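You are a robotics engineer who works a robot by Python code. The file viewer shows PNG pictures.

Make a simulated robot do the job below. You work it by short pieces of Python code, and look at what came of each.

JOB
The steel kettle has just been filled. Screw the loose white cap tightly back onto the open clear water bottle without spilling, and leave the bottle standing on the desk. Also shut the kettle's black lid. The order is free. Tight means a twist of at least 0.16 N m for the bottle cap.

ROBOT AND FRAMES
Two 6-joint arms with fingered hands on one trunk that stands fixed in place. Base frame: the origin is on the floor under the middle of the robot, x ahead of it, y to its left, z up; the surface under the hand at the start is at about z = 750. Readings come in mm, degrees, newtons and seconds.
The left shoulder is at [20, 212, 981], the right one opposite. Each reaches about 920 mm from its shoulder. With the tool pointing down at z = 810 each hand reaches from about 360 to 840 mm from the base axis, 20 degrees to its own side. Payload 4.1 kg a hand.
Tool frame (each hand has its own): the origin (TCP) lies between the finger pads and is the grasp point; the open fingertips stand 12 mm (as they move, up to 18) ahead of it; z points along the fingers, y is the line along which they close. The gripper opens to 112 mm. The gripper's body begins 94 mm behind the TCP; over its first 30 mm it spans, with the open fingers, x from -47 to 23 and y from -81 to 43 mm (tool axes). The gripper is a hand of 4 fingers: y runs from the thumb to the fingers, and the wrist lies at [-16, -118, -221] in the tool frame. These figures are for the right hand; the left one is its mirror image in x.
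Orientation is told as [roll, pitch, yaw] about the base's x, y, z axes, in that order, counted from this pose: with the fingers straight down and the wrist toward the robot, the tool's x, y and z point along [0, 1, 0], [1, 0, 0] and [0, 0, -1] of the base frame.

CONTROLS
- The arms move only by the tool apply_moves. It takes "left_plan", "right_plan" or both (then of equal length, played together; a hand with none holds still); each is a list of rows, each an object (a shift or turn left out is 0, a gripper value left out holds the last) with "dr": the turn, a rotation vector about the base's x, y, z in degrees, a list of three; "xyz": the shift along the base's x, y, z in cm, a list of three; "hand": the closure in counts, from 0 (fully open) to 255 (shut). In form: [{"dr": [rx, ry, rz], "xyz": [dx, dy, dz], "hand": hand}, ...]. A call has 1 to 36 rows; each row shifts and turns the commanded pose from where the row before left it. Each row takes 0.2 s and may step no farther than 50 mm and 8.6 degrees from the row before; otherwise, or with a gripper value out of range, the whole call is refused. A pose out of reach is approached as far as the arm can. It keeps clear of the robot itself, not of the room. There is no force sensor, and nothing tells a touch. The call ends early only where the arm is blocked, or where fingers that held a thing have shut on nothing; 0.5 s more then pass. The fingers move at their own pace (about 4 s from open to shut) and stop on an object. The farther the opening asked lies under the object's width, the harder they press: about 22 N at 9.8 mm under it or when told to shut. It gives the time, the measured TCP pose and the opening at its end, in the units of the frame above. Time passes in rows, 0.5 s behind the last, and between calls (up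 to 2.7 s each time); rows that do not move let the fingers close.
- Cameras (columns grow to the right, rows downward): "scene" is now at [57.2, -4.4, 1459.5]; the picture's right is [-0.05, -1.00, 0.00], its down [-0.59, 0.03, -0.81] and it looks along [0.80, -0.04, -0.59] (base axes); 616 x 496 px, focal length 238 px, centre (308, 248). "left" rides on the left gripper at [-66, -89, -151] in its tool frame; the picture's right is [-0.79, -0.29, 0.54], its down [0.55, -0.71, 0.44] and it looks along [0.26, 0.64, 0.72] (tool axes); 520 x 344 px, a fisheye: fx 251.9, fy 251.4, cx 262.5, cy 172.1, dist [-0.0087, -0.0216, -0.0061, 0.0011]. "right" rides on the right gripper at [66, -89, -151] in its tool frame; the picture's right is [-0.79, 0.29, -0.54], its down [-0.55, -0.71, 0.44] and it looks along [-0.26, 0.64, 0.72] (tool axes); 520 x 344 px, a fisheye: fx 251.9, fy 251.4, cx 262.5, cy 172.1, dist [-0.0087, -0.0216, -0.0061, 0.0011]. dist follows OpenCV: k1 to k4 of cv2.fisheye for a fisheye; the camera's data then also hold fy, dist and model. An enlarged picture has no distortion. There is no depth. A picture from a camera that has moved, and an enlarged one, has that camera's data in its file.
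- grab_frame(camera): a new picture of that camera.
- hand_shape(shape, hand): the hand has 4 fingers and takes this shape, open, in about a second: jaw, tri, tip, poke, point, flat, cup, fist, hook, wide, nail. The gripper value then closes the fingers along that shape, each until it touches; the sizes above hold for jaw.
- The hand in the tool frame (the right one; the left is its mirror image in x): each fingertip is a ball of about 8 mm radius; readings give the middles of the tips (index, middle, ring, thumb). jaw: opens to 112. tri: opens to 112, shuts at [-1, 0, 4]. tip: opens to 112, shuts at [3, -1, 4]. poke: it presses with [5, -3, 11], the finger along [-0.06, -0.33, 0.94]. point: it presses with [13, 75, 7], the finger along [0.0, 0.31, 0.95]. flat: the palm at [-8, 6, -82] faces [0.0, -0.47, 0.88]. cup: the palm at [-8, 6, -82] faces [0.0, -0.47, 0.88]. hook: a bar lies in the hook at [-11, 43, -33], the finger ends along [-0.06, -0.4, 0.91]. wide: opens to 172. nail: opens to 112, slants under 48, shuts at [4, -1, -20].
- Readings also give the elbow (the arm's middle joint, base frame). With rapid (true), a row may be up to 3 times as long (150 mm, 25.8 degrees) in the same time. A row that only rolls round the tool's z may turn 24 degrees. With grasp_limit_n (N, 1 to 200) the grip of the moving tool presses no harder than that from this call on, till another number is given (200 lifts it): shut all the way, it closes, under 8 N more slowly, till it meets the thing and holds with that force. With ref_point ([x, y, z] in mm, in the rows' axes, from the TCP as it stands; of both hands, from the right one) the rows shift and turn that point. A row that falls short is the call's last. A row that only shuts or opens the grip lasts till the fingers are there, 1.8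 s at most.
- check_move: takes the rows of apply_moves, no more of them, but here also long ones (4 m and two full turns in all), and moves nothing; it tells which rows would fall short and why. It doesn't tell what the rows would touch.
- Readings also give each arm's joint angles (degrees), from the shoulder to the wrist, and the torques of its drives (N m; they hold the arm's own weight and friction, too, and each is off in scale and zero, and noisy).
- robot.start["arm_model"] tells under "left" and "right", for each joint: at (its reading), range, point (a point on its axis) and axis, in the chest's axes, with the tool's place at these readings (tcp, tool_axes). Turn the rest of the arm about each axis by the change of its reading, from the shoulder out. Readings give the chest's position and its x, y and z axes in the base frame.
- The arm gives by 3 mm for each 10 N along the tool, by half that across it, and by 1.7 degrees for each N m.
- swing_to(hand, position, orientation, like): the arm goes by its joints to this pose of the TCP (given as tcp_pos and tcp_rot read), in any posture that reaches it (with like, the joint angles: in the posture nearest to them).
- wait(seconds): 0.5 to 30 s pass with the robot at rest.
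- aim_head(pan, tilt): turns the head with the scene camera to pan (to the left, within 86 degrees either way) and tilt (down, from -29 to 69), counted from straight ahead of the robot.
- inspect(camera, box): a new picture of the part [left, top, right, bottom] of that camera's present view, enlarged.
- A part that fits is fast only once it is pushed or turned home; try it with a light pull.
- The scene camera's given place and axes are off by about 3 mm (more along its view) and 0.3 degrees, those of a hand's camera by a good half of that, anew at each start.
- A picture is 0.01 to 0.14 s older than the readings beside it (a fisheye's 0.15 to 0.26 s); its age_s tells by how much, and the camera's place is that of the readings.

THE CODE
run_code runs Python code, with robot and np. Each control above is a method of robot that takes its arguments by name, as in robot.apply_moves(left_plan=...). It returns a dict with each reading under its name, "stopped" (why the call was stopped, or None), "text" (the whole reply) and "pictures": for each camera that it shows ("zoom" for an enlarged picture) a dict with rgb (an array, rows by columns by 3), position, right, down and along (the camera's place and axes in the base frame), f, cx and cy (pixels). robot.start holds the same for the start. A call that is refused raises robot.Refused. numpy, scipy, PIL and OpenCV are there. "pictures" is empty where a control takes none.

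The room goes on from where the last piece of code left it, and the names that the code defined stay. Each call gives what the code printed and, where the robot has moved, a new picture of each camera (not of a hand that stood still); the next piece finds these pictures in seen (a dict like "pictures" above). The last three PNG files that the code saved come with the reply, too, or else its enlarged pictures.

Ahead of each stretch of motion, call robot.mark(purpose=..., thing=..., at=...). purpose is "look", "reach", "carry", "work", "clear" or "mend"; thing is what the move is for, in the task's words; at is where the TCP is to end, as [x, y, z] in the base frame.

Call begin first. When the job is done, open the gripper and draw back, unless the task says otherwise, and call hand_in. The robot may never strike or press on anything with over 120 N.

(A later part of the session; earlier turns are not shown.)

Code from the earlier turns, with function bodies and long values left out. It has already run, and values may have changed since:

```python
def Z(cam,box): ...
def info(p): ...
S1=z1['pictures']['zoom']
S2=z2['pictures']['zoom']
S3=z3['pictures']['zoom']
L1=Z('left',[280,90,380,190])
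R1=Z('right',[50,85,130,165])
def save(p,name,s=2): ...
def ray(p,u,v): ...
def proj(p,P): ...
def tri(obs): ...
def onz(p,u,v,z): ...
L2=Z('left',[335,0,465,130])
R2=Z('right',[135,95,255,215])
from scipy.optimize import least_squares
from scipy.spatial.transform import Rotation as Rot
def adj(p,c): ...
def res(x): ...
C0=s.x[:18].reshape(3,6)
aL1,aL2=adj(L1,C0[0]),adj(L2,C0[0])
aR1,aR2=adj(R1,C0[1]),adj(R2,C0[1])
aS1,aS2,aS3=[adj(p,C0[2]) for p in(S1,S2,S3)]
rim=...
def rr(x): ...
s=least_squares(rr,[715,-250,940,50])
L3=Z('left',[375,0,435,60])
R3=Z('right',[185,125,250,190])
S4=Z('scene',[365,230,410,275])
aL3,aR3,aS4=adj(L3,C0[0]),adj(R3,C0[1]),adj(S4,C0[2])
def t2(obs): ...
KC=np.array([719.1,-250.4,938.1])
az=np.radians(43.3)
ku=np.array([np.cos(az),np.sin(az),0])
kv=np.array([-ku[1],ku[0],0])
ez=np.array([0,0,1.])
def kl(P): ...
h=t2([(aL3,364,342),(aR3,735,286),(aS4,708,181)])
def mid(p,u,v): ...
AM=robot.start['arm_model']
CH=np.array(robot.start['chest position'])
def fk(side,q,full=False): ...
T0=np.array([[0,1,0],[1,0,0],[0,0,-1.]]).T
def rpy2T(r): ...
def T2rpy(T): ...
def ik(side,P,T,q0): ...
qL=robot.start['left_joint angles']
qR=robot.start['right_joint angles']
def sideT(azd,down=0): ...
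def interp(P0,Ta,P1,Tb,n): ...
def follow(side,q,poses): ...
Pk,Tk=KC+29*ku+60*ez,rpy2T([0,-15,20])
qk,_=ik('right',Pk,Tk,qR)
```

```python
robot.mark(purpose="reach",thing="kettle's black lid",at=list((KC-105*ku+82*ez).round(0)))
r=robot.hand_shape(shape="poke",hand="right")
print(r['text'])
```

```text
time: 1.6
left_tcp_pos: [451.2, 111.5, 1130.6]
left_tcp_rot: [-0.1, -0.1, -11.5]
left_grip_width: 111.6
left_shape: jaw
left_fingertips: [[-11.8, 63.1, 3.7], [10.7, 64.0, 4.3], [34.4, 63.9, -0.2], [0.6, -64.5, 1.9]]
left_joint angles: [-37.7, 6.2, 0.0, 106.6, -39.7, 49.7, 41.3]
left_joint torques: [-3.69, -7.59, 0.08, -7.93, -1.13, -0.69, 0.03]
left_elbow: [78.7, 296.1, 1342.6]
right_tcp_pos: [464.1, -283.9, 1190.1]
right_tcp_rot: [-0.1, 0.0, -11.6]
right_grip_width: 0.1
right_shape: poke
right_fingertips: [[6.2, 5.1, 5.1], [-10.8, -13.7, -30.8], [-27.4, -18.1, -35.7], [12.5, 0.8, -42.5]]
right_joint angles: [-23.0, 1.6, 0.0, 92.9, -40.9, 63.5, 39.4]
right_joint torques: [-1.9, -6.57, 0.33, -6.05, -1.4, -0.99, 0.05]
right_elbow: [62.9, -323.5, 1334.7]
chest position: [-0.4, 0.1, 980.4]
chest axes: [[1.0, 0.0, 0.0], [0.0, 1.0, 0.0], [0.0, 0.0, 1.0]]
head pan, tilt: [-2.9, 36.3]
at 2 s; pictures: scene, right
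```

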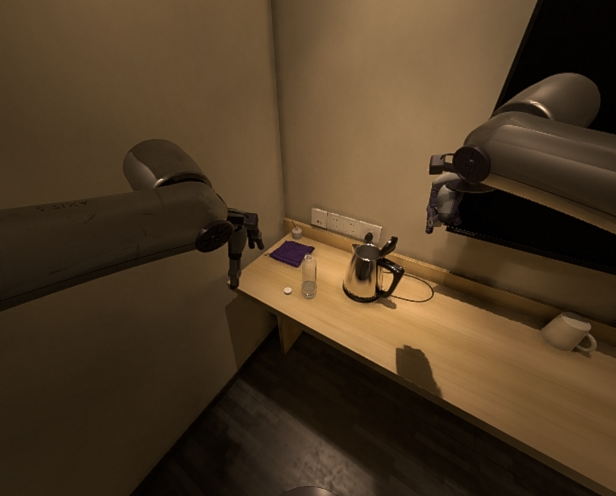

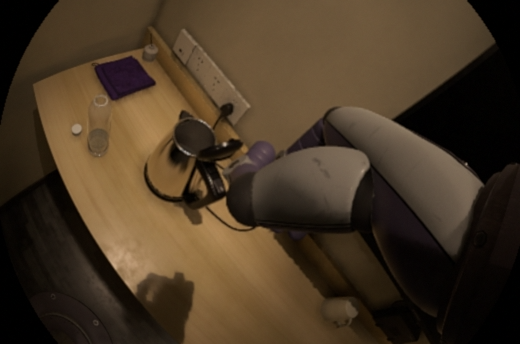

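```python
last=r
CMD={s:(np.array(last[s+'_tcp_pos'],float),rpy2T(last[s+'_tcp_rot'])) for s in('left','right')}
def rows(side,poses,hands=None):
    P,T=CMD[side];out=[]
    for i,(p,t) in enumerate(poses):
        row={'xyz':[float(x) for x in (p-P)/10],'dr':[float(x) for x in Rot.from_matrix(t@T.T).as_rotvec(degrees=True)]}
        if hands is not None:
            h=hands[i] if isinstance(hands,(list,tuple)) else hands
            if h is not None: row['hand']=int(h)
        out.append(row);P,T=p,t
    return out
def maxstep(rw): return round(max(np.linalg.norm(x['xyz'])*10 for x in rw),1),round(max(np.linalg.norm(x['dr']) for x in rw),1)
def show(r,sides=('left','right')):
    print('t',r['time'],'stopped',r['stopped'])
    for s in sides:
        print(s,r[s+'_tcp_pos'],r[s+'_tcp_rot'],'cmd',CMD[s][0].round(1),T2rpy(CMD[s][1]).round(1),'w',r[s+'_grip_width']);print('  tips',r[s+'_fingertips']);print('  q',r[s+'_joint angles'],'tau',r[s+'_joint torques'])
def plan(L=None,R=None,hl=None,hr=None):
    kw={}
    if L is not None: kw['left_plan']=rows('left',L,hl)
    if R is not None: kw['right_plan']=rows('right',R,hr)
    return kw
def check(L=None,R=None):
    kw=plan(L,R);print({k:(len(v),maxstep(v)) for k,v in kw.items()});print(robot.check_move(**kw)['text'])
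def go(L=None,R=None,hl=None,hr=None,quiet=False,**k):
    global last
    r=robot.apply_moves(**plan(L,R,hl,hr),**k);last=r
    if L is not None: CMD['left']=L[-1]
    if R is not None: CMD['right']=R[-1]
    if r['stopped']: print(r['text'])
    if not quiet: show(r,[s for s,x in(('left',L),('right',R)) if x is not None])
    return r
def ease(n,a=.25):
    t=(np.arange(n)+.5)/n;v=np.minimum(1,np.minimum(t,1-t)/a);return np.cumsum(v)/v.sum()
def curve(pts,Ta,Tb,n,rend=1.0,a=.25):
    from math import comb
    pts=np.array(pts,float);m=len(pts)-1;t=np.linspace(0,1,400)
    B=sum(comb(m,i)*np.outer(t**i*(1-t)**(m-i),pts[i]) for i in range(m+1))
    s=np.r_[0,np.cumsum(np.linalg.norm(np.diff(B,axis=0),axis=1))+1e-9*np.arange(1,400)];s/=s[-1]
    rv=Rot.from_matrix(Tb@Ta.T).as_rotvec()
    return [(np.array([np.interp(e,s,B[:,k]) for k in range(3)]),Rot.from_rotvec(rv*min(1,e/rend)).as_matrix()@Ta) for e in ease(n,a)]
tip=np.array([6.2,5.1,5.1])
Ta=rpy2T([0,-32,36]);Pa=KC-112*ku+80*ez-Ta@tip
pA=curve([CMD['right'][0],Pa-50*ku+25*ez,Pa],CMD['right'][1],Ta,10)
arc=[]
n=14
for e in np.r_[0,ease(n,.2)]:
    an=np.radians(118+(13-118)*e);T=rpy2T([0,-32+14*e,36])
    arc.append((KC+(-52+84*np.cos(an))*ku+(2+84*np.sin(an))*ez-T@tip,T))
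for (q,e),(P,T) in zip(follow('right',qR,pA+arc),pA+arc):print(kl(P+T@tip),q.round(0),round(e,1))
check(R=pA+arc)
```

```text
[-199.3  145.2  242.5] [-22.   1.   0.  94. -41.  61.  38.] 0.0
[-195.3  131.3  229.3] [-18.   1.   0.  96. -39.  53.  33.] 0.0
[-188.2  108.3  207.3] [-12.   1.   0.  99. -33.  41.  22.] 0.0
[-180.5   85.7  185.1] [ -6.   3.   0.  99. -21.  32.   6.] 0.0
[-171.7   63.6  162.7] [  1.   7.   0.  95.  -1.  28. -20.] 0.0
[-161.5   42.4  140.2] [  7.  12.   0.  88.  22.  30. -48.] 0.0
[-148.9   22.6  117.6] [ 13.  17.   0.  82.  40.  36. -70.] 0.0
[-131.9    6.1   95.3] [ 18.  24.   0.  75.  50.  43. -84.] 0.0
[-117.7    0.4   83.3] [ 19.  28.   0.  71.  55.  47. -91.] 0.0
[-112.   -0.   80.] [ 19.  29.   0.  70.  56.  48. -92.] 0.0
[-91.4   0.   76.2] [ 17.  31.   0.  69.  55.  47. -91.] 0.0
[-89.3   0.   77.3] [ 17.  31.   0.  68.  55.  47. -90.] 0.0
[-82.5   0.   80.3] [ 16.  32.   0.  67.  53.  46. -88.] 0.0
[-70.8   0.   83.9] [ 14.  33.   0.  65.  49.  45. -84.] 0.0
[-57.3  -0.   85.8] [ 12.  34.   0.  63.  46.  45. -80.] 0.0
[-43.5   0.   85.6] [ 10.  35.   0.  60.  42.  44. -76.] 0.0
[-30.1  -0.   83.1] [  8.  37.   0.  58.  39.  44. -72.] 0.0
[-17.2   0.   78.4] [  7.  39.   0.  56.  36.  44. -69.] 0.0
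[-5.2  0.  71.8] [  6.  41.   0.  53.  33.  44. -66.] 0.0
[ 5.5 -0.  63.2] [  5.  43.   0.  51.  31.  44. -64.] 0.0
[14.7  0.  53. ] [  4.  45.   0.  50.  29.  44. -62.] 0.0
[22.1  0.  41.5] [  3.  47.   0.  48.  27.  44. -60.] 0.0
[27.1 -0.  30.3] [  3.  48.   0.  47.  25.  44. -59.] 0.0
[29.3  0.  23.3] [  3.  49.   0.  47.  25.  44. -58.] 0.0
[29.8  0.  20.9] [  3.  49.   0.  47.  24.  44. -58.] 0.0
{'right_plan': (25, (np.float64(33.5), np.float64(7.5)))}
every row is in reach
right fingertips at the last pose, as now bent (base frame): [[741.0, -231.0, 958.0], [727.0, -262.0, 986.0], [733.0, -279.0, 990.0], [722.0, -237.0, 1002.0]]
at 2 s; pictures: scene
```

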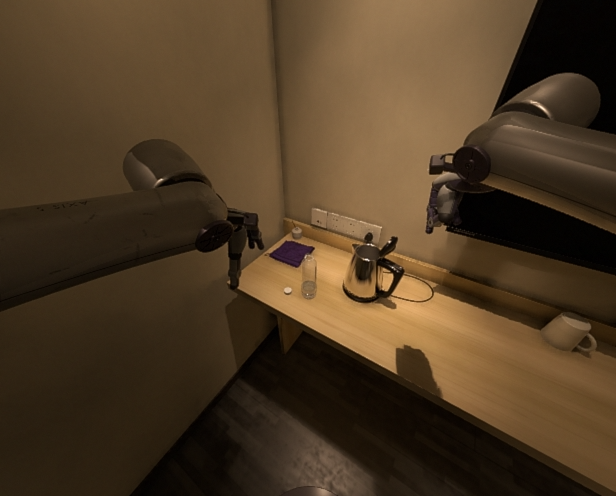

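```python
robot.mark(purpose="reach",thing="kettle's black lid",at=[float(x) for x in Pa.round(0)])
go(R=pA)
robot.mark(purpose="work",thing="kettle's black lid",at=[float(x) for x in arc[-1][0].round(0)])
lead=[(Pa+(arc[0][0]-Pa)*f,Ta) for f in (.25,.62)]
r=go(R=lead+arc[1:])
save(Z('scene',[330,220,420,310]),'a.png');save(Z('left',[345,15,435,75]),'b.png')
```

```text
t 4.0 stopped None
right [636.3, -335.7, 1017.4] [-0.3, -32.0, 36.2] cmd [ 635.5 -336.4 1019.7] [  0. -32.  36.] w 0.1
  tips [[5.8, -0.3, 4.3], [-10.2, -15.7, -35.1], [-27.2, -20.5, -45.1], [7.7, -3.3, -45.0]]
  q [19.2, 29.5, 0.0, 70.2, 56.0, 48.4, -92.8] tau [-3.68, -18.22, 0.21, -5.49, 0.89, -0.05, 0.06]
t 7.5 stopped None
right [739.9, -241.2, 964.6] [0.2, -18.3, 36.2] cmd [ 739.3 -238.7  962.3] [  0. -18.  36.] w 0.1
  tips [[5.4, -0.1, 2.7], [-10.2, -15.7, -35.1], [-27.2, -20.5, -45.1], [7.7, -3.3, -45.0]]
  q [2.8, 49.2, 0.0, 46.4, 24.8, 44.5, -58.7] tau [-5.14, -19.86, 0.29, -5.49, -0.06, -0.85, 0.07]
at 8 s; pictures: scene, right, a.png, b.png
```

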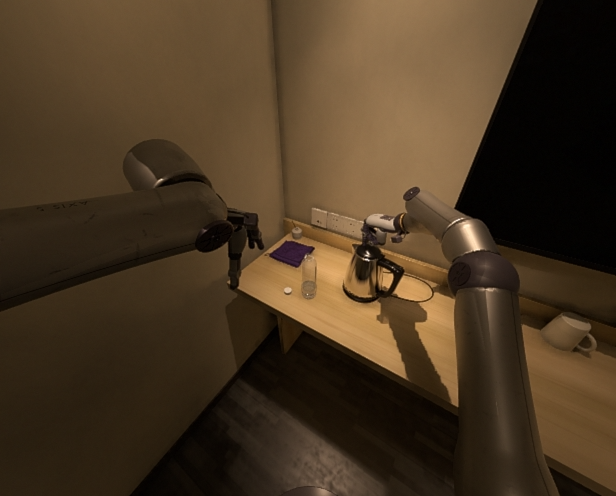

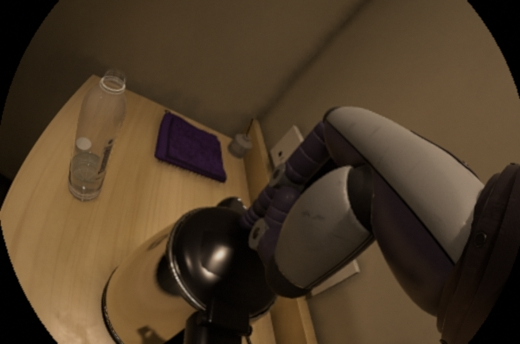

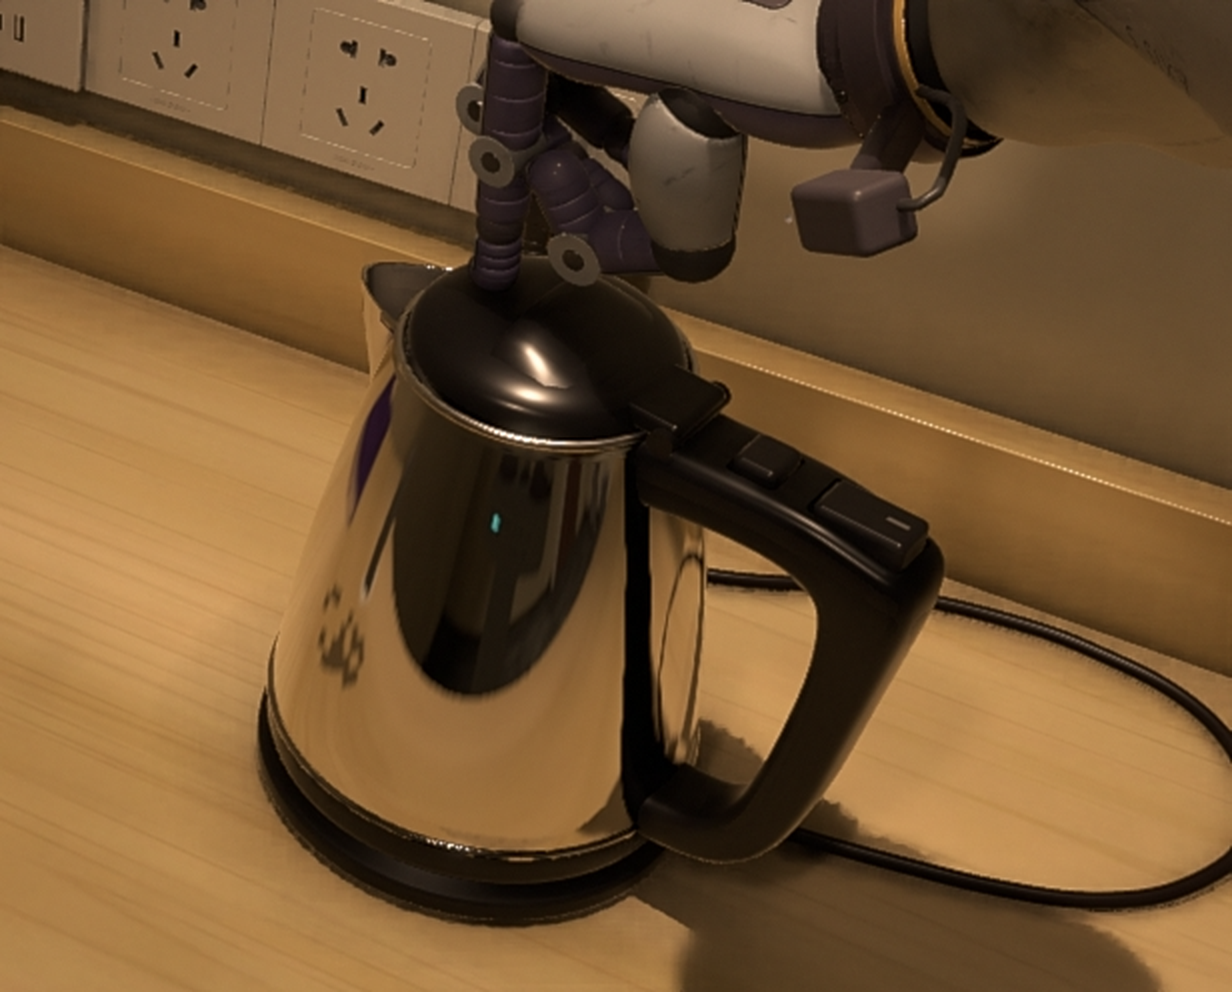

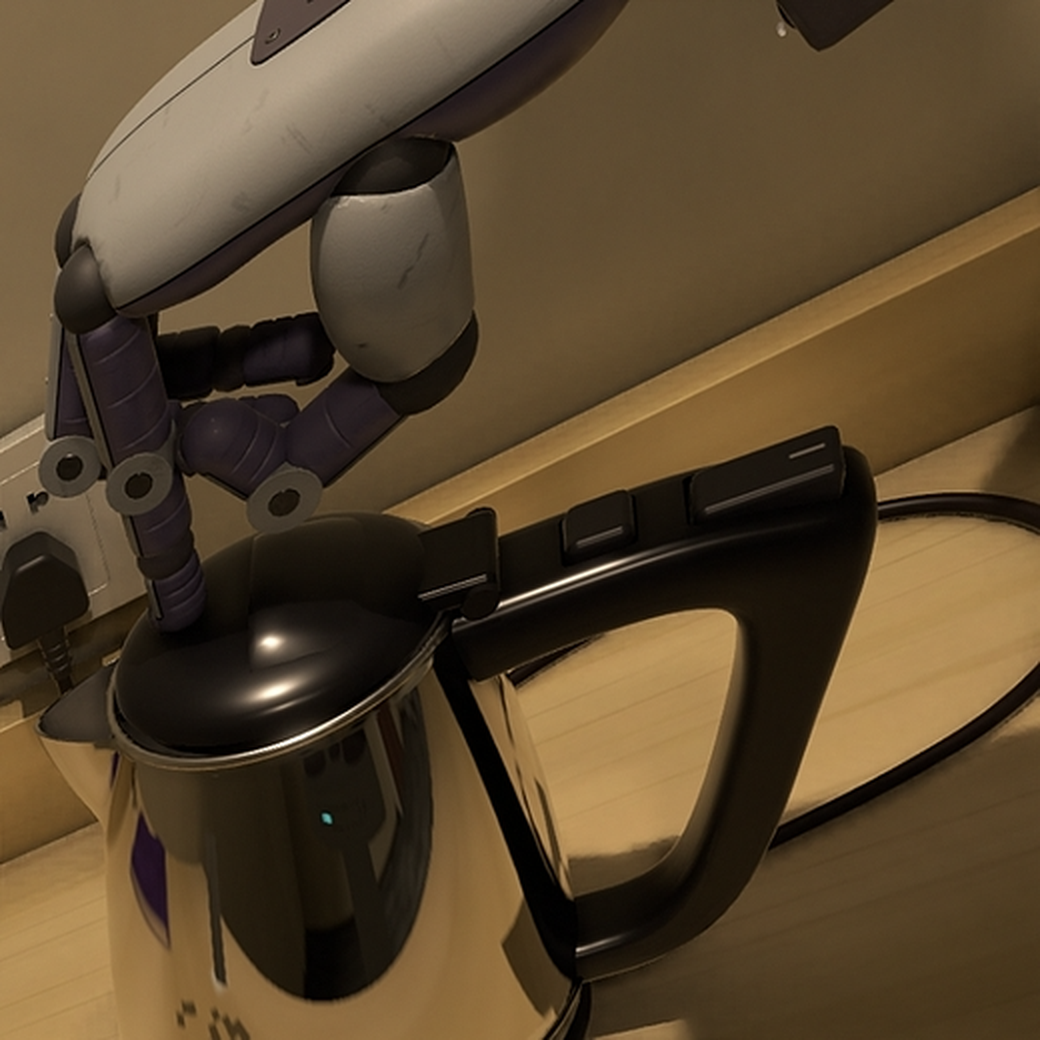

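```python
R4=Z('right',[50,60,190,200]);R5=Z('right',[85,58,140,113]);
b0=Z('left',[350,25,400,65]);r0=Z('right',[160,190,280,320])
P,T=CMD['right']
robot.mark(purpose="work",thing="kettle's black lid",at=[float(x) for x in (P+1*ku-7*ez).round(0)])
r=go(R=[(P+(1*ku-7*ez)*f,T) for f in(.4,.75,1)])
b1=Z('left',[350,25,400,65]);r1=Z('right',[160,190,280,320])
save(np.vstack([b0['rgb'],b1['rgb']]),'a.png');save(np.hstack([r0['rgb'],r1['rgb']]),'b.png');save(R4,'c.png')
```

```text
t 8.3 stopped None
right [738.5, -238.7, 960.2] [0.0, -18.5, 36.2] cmd [ 740.  -238.   955.3] [  0. -18.  36.] w 0.1
  tips [[5.4, -0.1, 2.7], [-10.2, -15.7, -35.1], [-27.2, -20.5, -45.1], [7.7, -3.3, -45.0]]
  q [2.9, 49.2, 0.0, 47.2, 25.4, 43.6, -59.4] tau [-3.81, -16.11, 0.25, -3.13, -0.6, -0.09, -0.11]
at 8 s; pictures: scene, right, c.png
```

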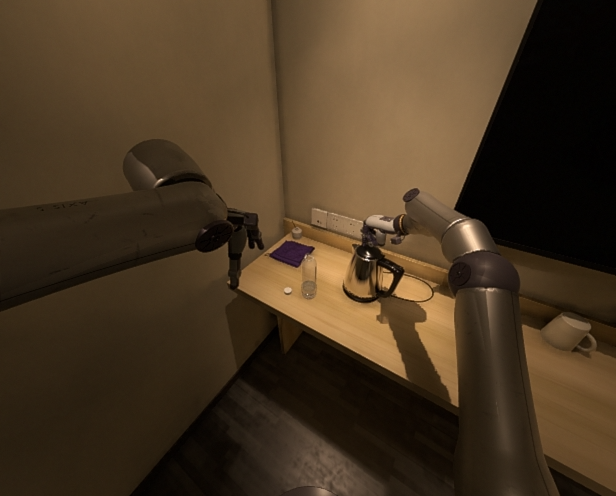

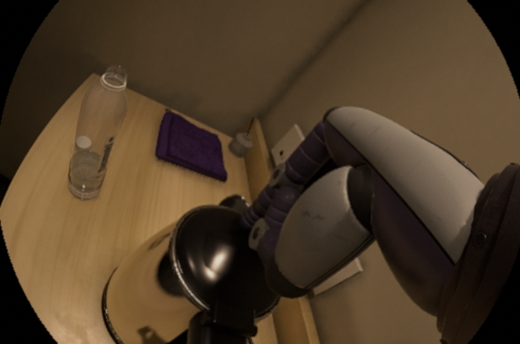

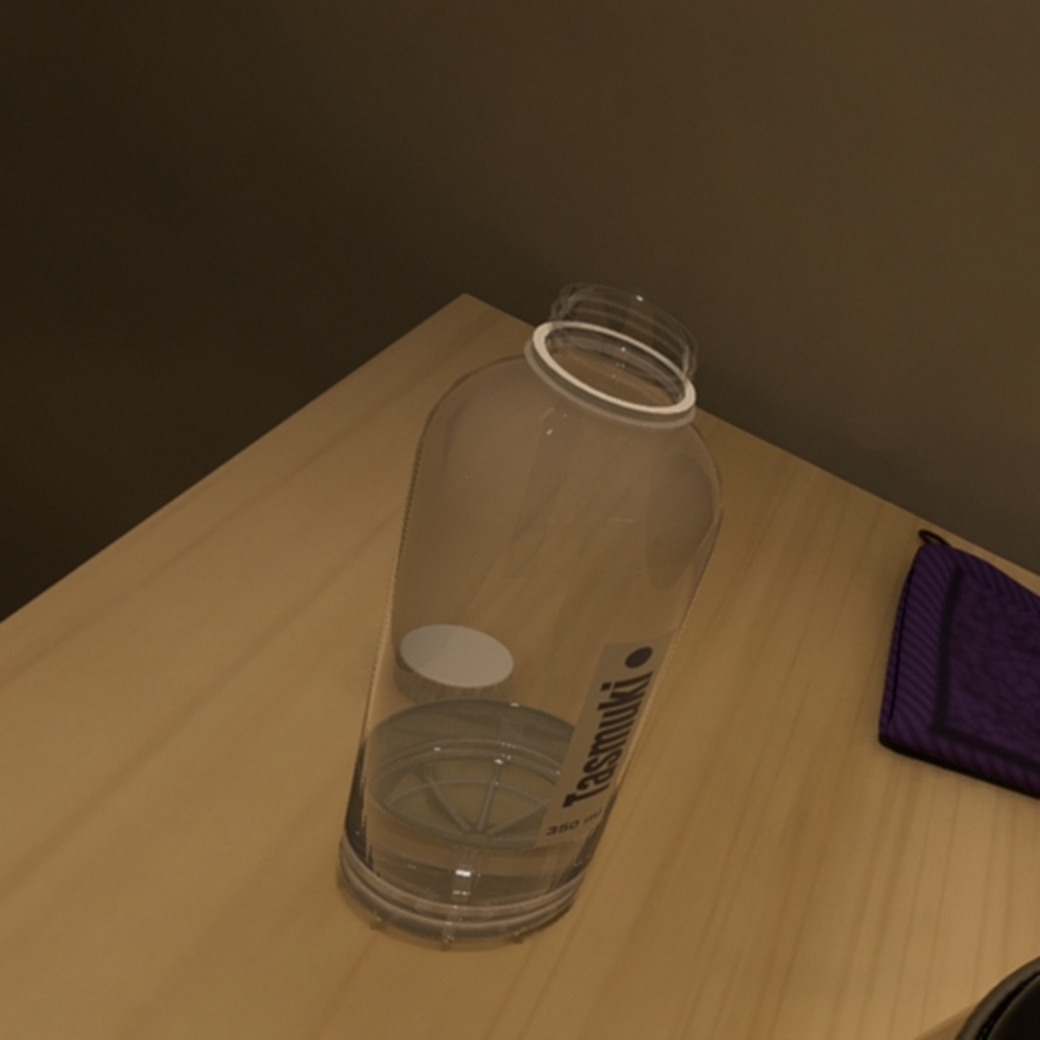

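```python
def gam(a,g=.6): return (255*(a/255.)**g).astype(np.uint8)
save(gam(np.hstack([b0['rgb'],b1['rgb']])),'a.png',1);save(gam(np.hstack([r0['rgb'],r1['rgb']])),'b.png',1)
save(gam(Z('left',[350,25,400,65])['rgb']),'c.png')
```

```text
at 8 s; pictures: a.png, b.png, c.png
```

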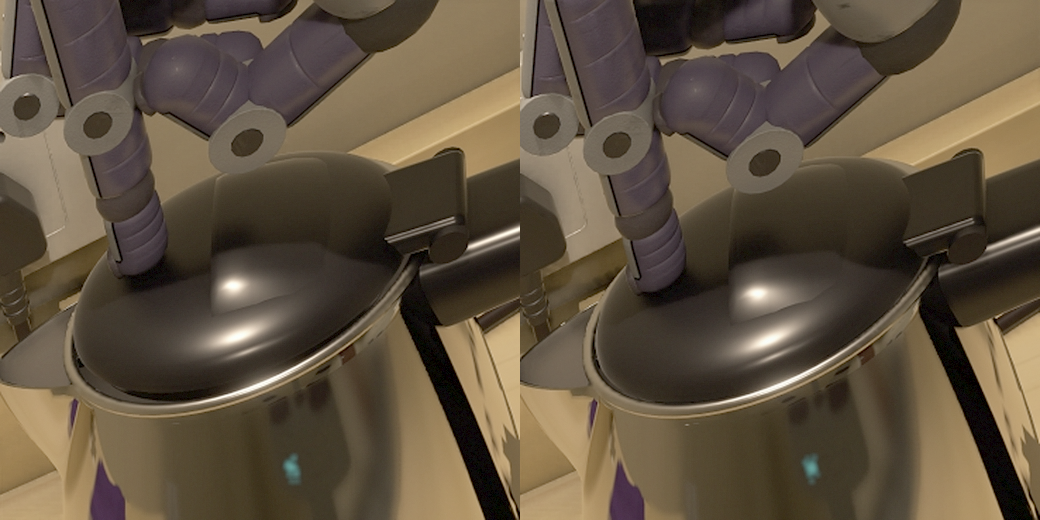

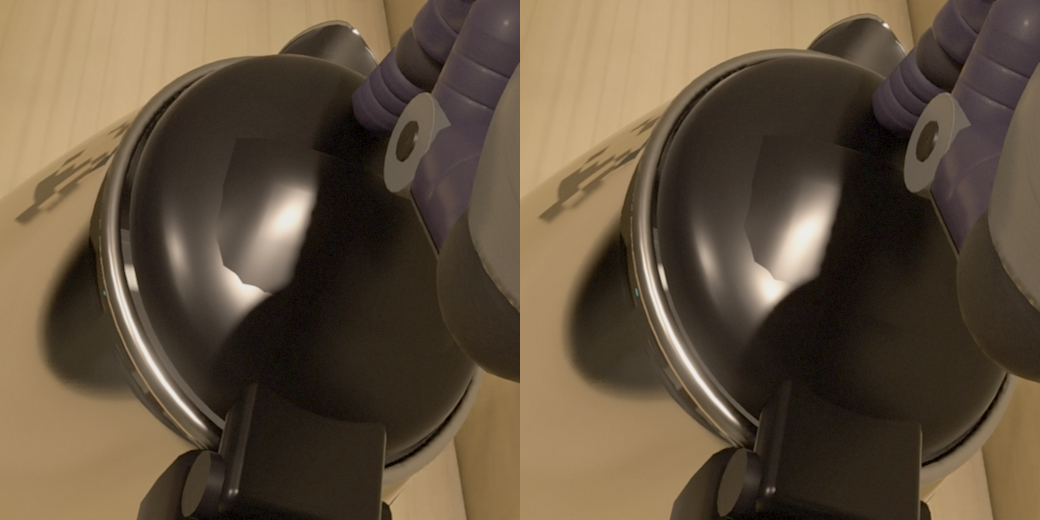

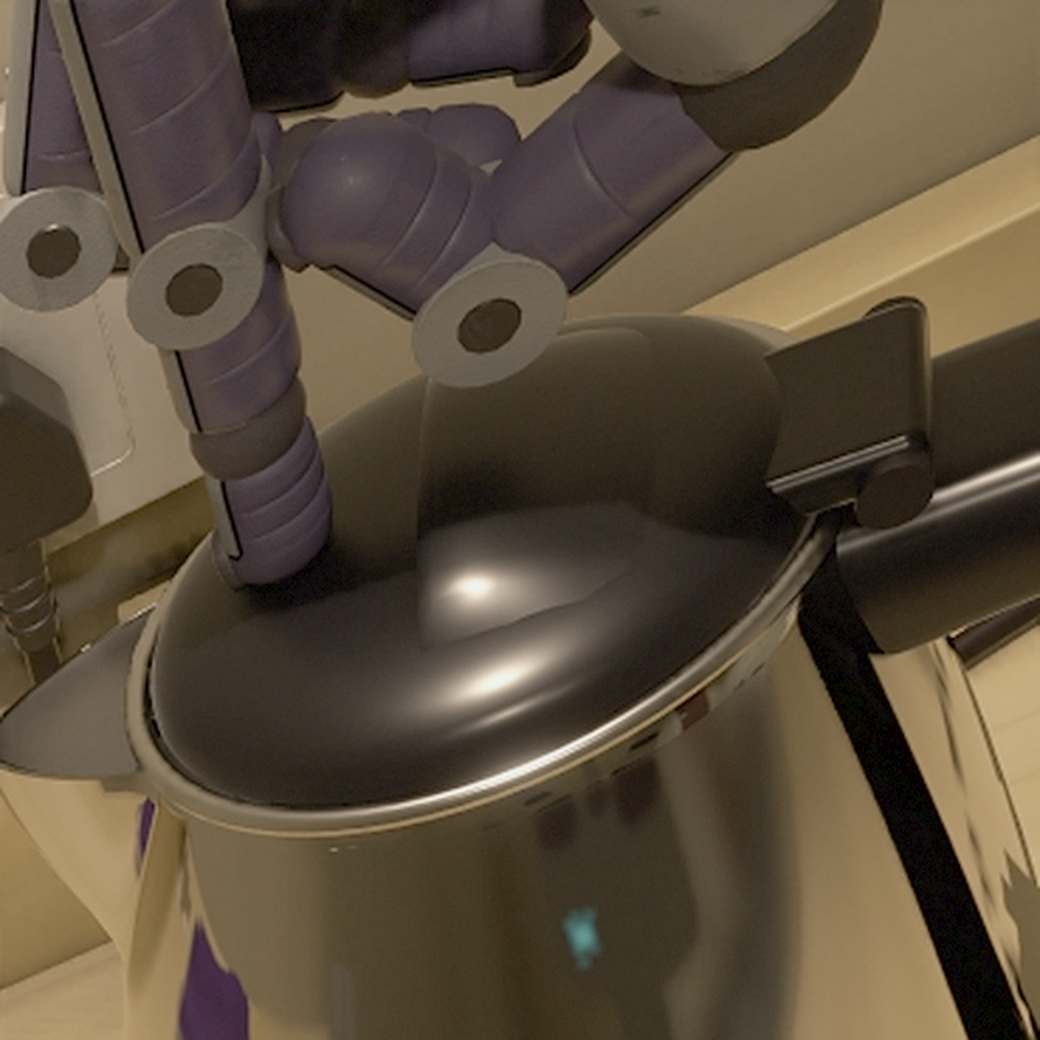

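```python
P,T=CMD['right']
r=go(R=[(P-3*ez*f,T) for f in(.55,1)])
b2=Z('left',[350,25,400,65])
save(gam(np.hstack([b1['rgb'],b2['rgb']])),'a.png',1)
save(R5,'b.png')
```

```text
t 9.1 stopped None
right [738.5, -237.5, 959.8] [-0.1, -18.7, 36.1] cmd [ 740.  -238.   952.3] [  0. -18.  36.] w 0.1
  tips [[5.5, -1.2, 3.5], [-10.2, -15.7, -35.1], [-27.2, -20.5, -45.1], [7.7, -3.3, -45.0]]
  q [2.9, 49.2, 0.0, 47.5, 25.8, 43.1, -59.8] tau [-3.14, -11.23, 0.36, -1.44, -1.0, 0.62, -0.15]
at 9 s; pictures: scene, a.png, b.png
```

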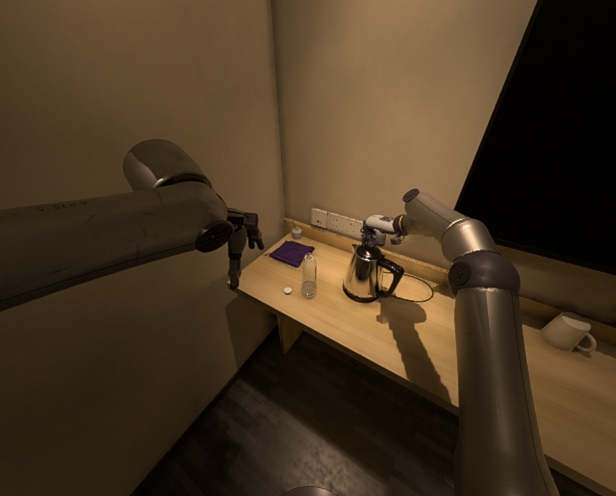

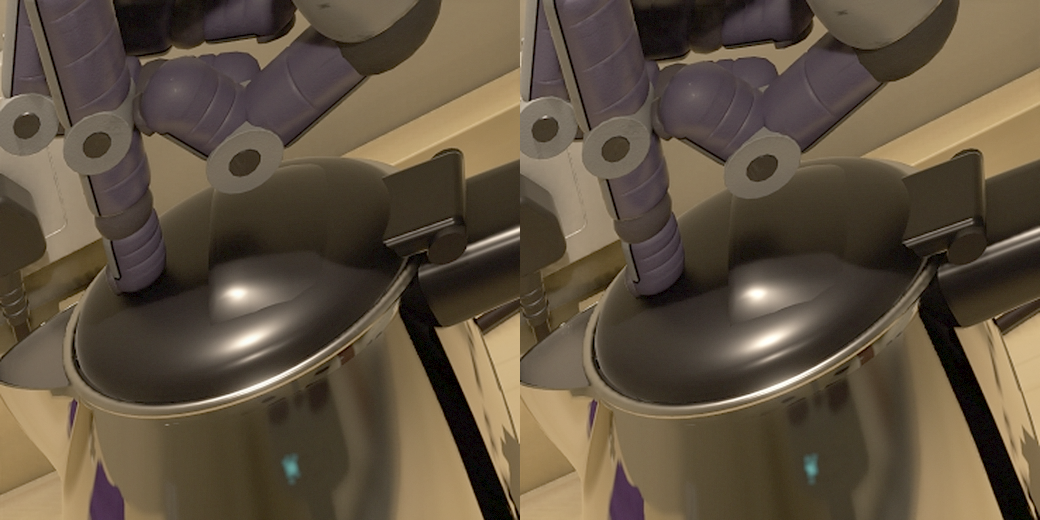

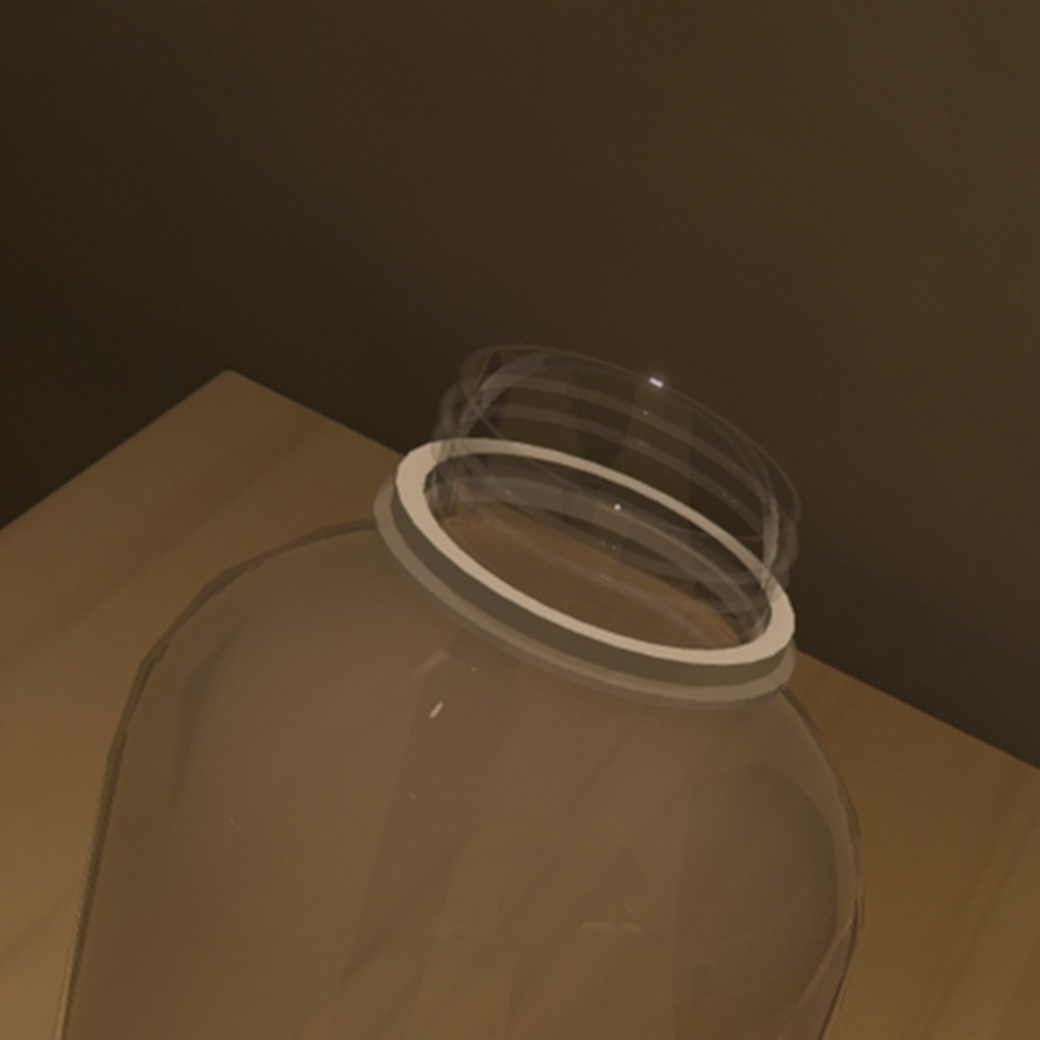

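```python
print('ring',t2([(aL1,348,261),(aR1,728,408),(aS1,667,404),(R5,595,551)]))
print('ring2',t2([(aL1,348,261),(R5,595,551)]))
print('mouth',t2([(aL1,328,229),(R5,630,446)]))
print('cap',t2([(aL1,327,842),(aR1,489,604),(aS1,403.5,806),(R4,456,655)]))
print('bottom',t2([(aL1,592,659),(aR1,741,751),(R4,476,838)]))
def seg(a,b,ra,rb,n=5): return [np.r_[np.array(a)+(np.array(b)-a)*t,ra+(rb-ra)*t] for t in np.linspace(0,1,n)]
def handpts(side,w=112):
    H=[];h=w/2+8
    for x in(13,-11,-36):
        H+=seg((x,h,4),(x,25+h*.7,-35),8,11)+seg((x,25+h*.7,-35),(x,40,-78),11,13)+seg((x*.9,32,-82),(x*.9,-55,-137),15,17,7)
    H+=seg((0,-h,2),(0,-35-h*.3,-50),8,17)+seg((0,-35-h*.3,-50),(0,-35,-95),17,22)
    H+=seg((-16,-62,-146),(-16,-118,-221),38,45)+[np.array([69,-97,-160,25])]
    H=np.array(H,float)
    if side=='left':H[:,0]*=-1
    return H
BO=np.array([698.,-37.])
def revd(X,c,prof):
    pr=np.vstack([np.linspace(prof[i],prof[i+1],25) for i in range(len(prof)-1)])
    rz=np.stack([np.linalg.norm(X[:,:2]-c,axis=1),X[:,2]],1)
    return np.linalg.norm(rz[:,None]-pr[None],axis=2).min(1)
def clear(side,P,T,w=112):
    H=handpts(side,w);X=P+H[:,:3]@T.T;r=H[:,3]
    dk=(revd(X,KC[:2],[(78,750),(76,780),(49,938),(30,951),(0,959)])-r).min()
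    hp=np.array([KC+u*ku+z*ez for u,z in[(-60,-10),(-80,-10),(-100,-10),(-118,-12),(-118,-50),(-112,-100),(-100,-135)]])
    dh=(np.linalg.norm(X[:,None]-hp[None],axis=2).min(1)-r-20).min()
    db=(revd(X,BO,[(29,750),(29,905),(17,932),(14,950),(0,950)])-r).min()
    return dict(kettle=round(dk),handle=round(dh),bottle=round(db),desk=round((X[:,2]-r).min()-751))
Tg=sideT(54);Pg=np.array([698,-37,835.])
P,T=CMD['right']
print('angle',Rot.from_matrix(Tg@T.T).magnitude()*57.3)
rv=Rot.from_matrix(Tg@T.T).as_rotvec()
T1=Rot.from_rotvec(rv*.15).as_matrix()@T;P1=np.array([705,-205,1020.])
pB=curve([P,P+60*ez,P1],T,T1,5)
pC=curve([P1,[600,-110,1010],[600,-85,880],[650,-80,840],Pg],T1,Tg,20,rend=.85,a=.15)
for (q,e),(p,t) in zip(follow('right',last['right_joint angles'],pB+pC),pB+pC):print(p.round(0),q.round(0),round(e,1),clear('right',p,t))
check(R=pB+pC)
```

```text
ring (array([697.2, -37.2, 938.9]), [0.3, 0.5, 0.2, 0.3])
ring2 (array([697. , -36.9, 938.9]), [0.1, 0.1])
mouth (array([697.2, -36.8, 949.6]), [0.1, 0.1])
cap (array([714.2,  44.7, 765.8]), [0.5, 0.4, 0.6, 0.3])
bottom (array([696.7, -37.6, 771. ]), [0.4, 1.1, 0.7])
angle 101.901837018098
[ 740. -238.  962.] [  3.  49.   0.  47.  26.  44. -58.] 0.0 {'kettle': -4, 'handle': -1, 'bottle': 157, 'desk': 181}
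[ 736. -235.  986.] [  3.  48.   0.  46.  27.  45. -54.] 0.0 {'kettle': 5, 'handle': 16, 'bottle': 162, 'desk': 203}
[ 727. -226. 1006.] [  2.  45.   0.  49.  29.  44. -52.] 0.0 {'kettle': 25, 'handle': 36, 'bottle': 162, 'desk': 222}
[ 712. -211. 1018.] [  2.  41.   0.  56.  32.  40. -52.] 0.0 {'kettle': 43, 'handle': 57, 'bottle': 155, 'desk': 232}
[ 705. -205. 1020.] [  1.  39.   0.  60.  34.  39. -52.] 0.0 {'kettle': 50, 'handle': 65, 'bottle': 151, 'desk': 234}
[ 703. -203. 1020.] [  1.  39.   0.  61.  35.  38. -52.] 0.0 {'kettle': 51, 'handle': 68, 'bottle': 150, 'desk': 234}
[ 696. -197. 1019.] [  2.  38.   0.  64.  39.  36. -54.] 0.0 {'kettle': 55, 'handle': 75, 'bottle': 145, 'desk': 232}
[ 685. -186. 1016.] [  2.  36.   0.  69.  47.  33. -57.] 0.0 {'kettle': 64, 'handle': 88, 'bottle': 137, 'desk': 228}
[ 672. -174. 1011.] [  3.  34.   0.  75.  57.  31. -63.] 0.0 {'kettle': 70, 'handle': 103, 'bottle': 127, 'desk': 223}
[ 660. -161. 1004.] [  5.  33.   0.  81.  70.  30. -71.] 0.0 {'kettle': 64, 'handle': 109, 'bottle': 117, 'desk': 216}
[ 649. -149.  994.] [  6.  33.   0.  86.  84.  30. -81.] 0.0 {'kettle': 58, 'handle': 98, 'bottle': 105, 'desk': 207}
[ 639. -138.  983.] [  8.  33.   0.  92.  98.  33. -92.] 0.0 {'kettle': 51, 'handle': 88, 'bottle': 93, 'desk': 196}
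[ 632. -127.  969.] [  10.   35.    0.   97.  110.   37. -101.] 0.0 {'kettle': 43, 'handle': 77, 'bottle': 81, 'desk': 184}
[ 627. -117.  954.] [  11.   37.    0.  102.  120.   42. -108.] 0.0 {'kettle': 32, 'handle': 71, 'bottle': 70, 'desk': 171}
[ 624. -108.  938.] [  12.   41.    0.  106.  128.   48. -112.] 0.0 {'kettle': 27, 'handle': 69, 'bottle': 61, 'desk': 158}
[ 624. -100.  921.] [  13.   44.    0.  108.  134.   54. -114.] 0.0 {'kettle': 29, 'handle': 74, 'bottle': 54, 'desk': 144}
[626. -93. 904.] [  13.   49.    0.  110.  138.   60. -115.] 0.0 {'kettle': 30, 'handle': 84, 'bottle': 44, 'desk': 126}
[631. -86. 888.] [  13.   53.    0.  110.  142.   65. -114.] 0.0 {'kettle': 31, 'handle': 97, 'bottle': 35, 'desk': 101}
[639. -79. 872.] [  12.   58.    0.  109.  146.   69. -112.] 0.0 {'kettle': 31, 'handle': 106, 'bottle': 31, 'desk': 76}
[649. -71. 859.] [  11.   62.    0.  107.  150.   73. -108.] 0.0 {'kettle': 32, 'handle': 115, 'bottle': 29, 'desk': 54}
[662. -63. 848.] [  10.   66.    0.  104.  153.   75. -105.] 0.0 {'kettle': 35, 'handle': 126, 'bottle': 26, 'desk': 36}
[676. -54. 840.] [   9.   68.    0.  100.  154.   73. -104.] 0.0 {'kettle': 37, 'handle': 136, 'bottle': 24, 'desk': 28}
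[689. -45. 837.] [   8.   69.    0.   97.  155.   71. -103.] 0.0 {'kettle': 40, 'handle': 145, 'bottle': 25, 'desk': 25}
[696. -39. 835.] [   7.   70.    0.   95.  156.   70. -103.] 0.0 {'kettle': 44, 'handle': 151, 'bottle': 24, 'desk': 23}
[698. -37. 835.] [   7.   70.    0.   94.  156.   70. -103.] 0.0 {'kettle': 45, 'handle': 153, 'bottle': 22, 'desk': 23}
{'right_plan': (25, (np.float64(24.1), np.float64(6.0)))}
every row is in reach
right fingertips at the last pose, as now bent (base frame): [[699.0, -35.0, 840.0], [665.0, -57.0, 823.0], [654.0, -62.0, 807.0], [669.0, -72.0, 841.0]]
at 9 s; pictures: scene
```

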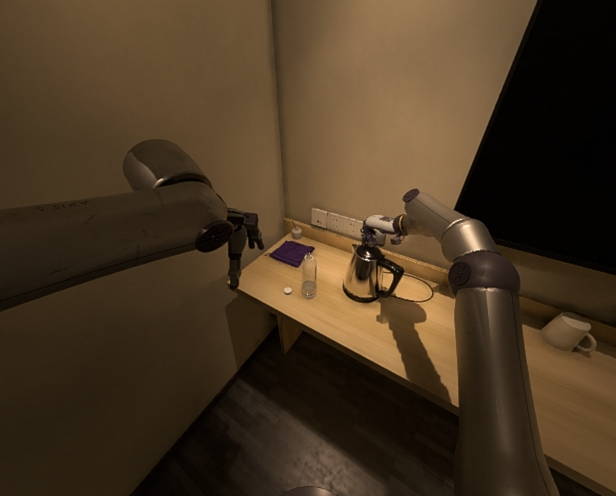

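```python
def mark(p,t,at): robot.mark(purpose=p,thing=t,at=[float(x) for x in np.round(at)])
mark("clear","kettle's black lid",P1)
r=go(R=pB)
b3=Z('left',[350,25,400,65])
save(gam(np.hstack([b2['rgb'],b3['rgb']])),'a.png',1)
save(Z('scene',[330,220,420,310]),'b.png')
```

```text
t 10.5 stopped None
right [703.5, -204.8, 1018.1] [14.0, -23.1, 24.5] cmd [ 705. -205. 1020.] [ 13.8 -23.1  24.8] w 0.1
  tips [[5.8, 0.6, 4.3], [-10.2, -15.7, -35.1], [-27.2, -20.5, -45.1], [7.7, -3.3, -45.0]]
  q [1.4, 39.1, 0.0, 60.3, 34.8, 38.3, -52.4] tau [-4.6, -19.3, 0.36, -6.2, 0.25, -0.83, 0.09]
at 10 s; pictures: scene, right, a.png, b.png
```

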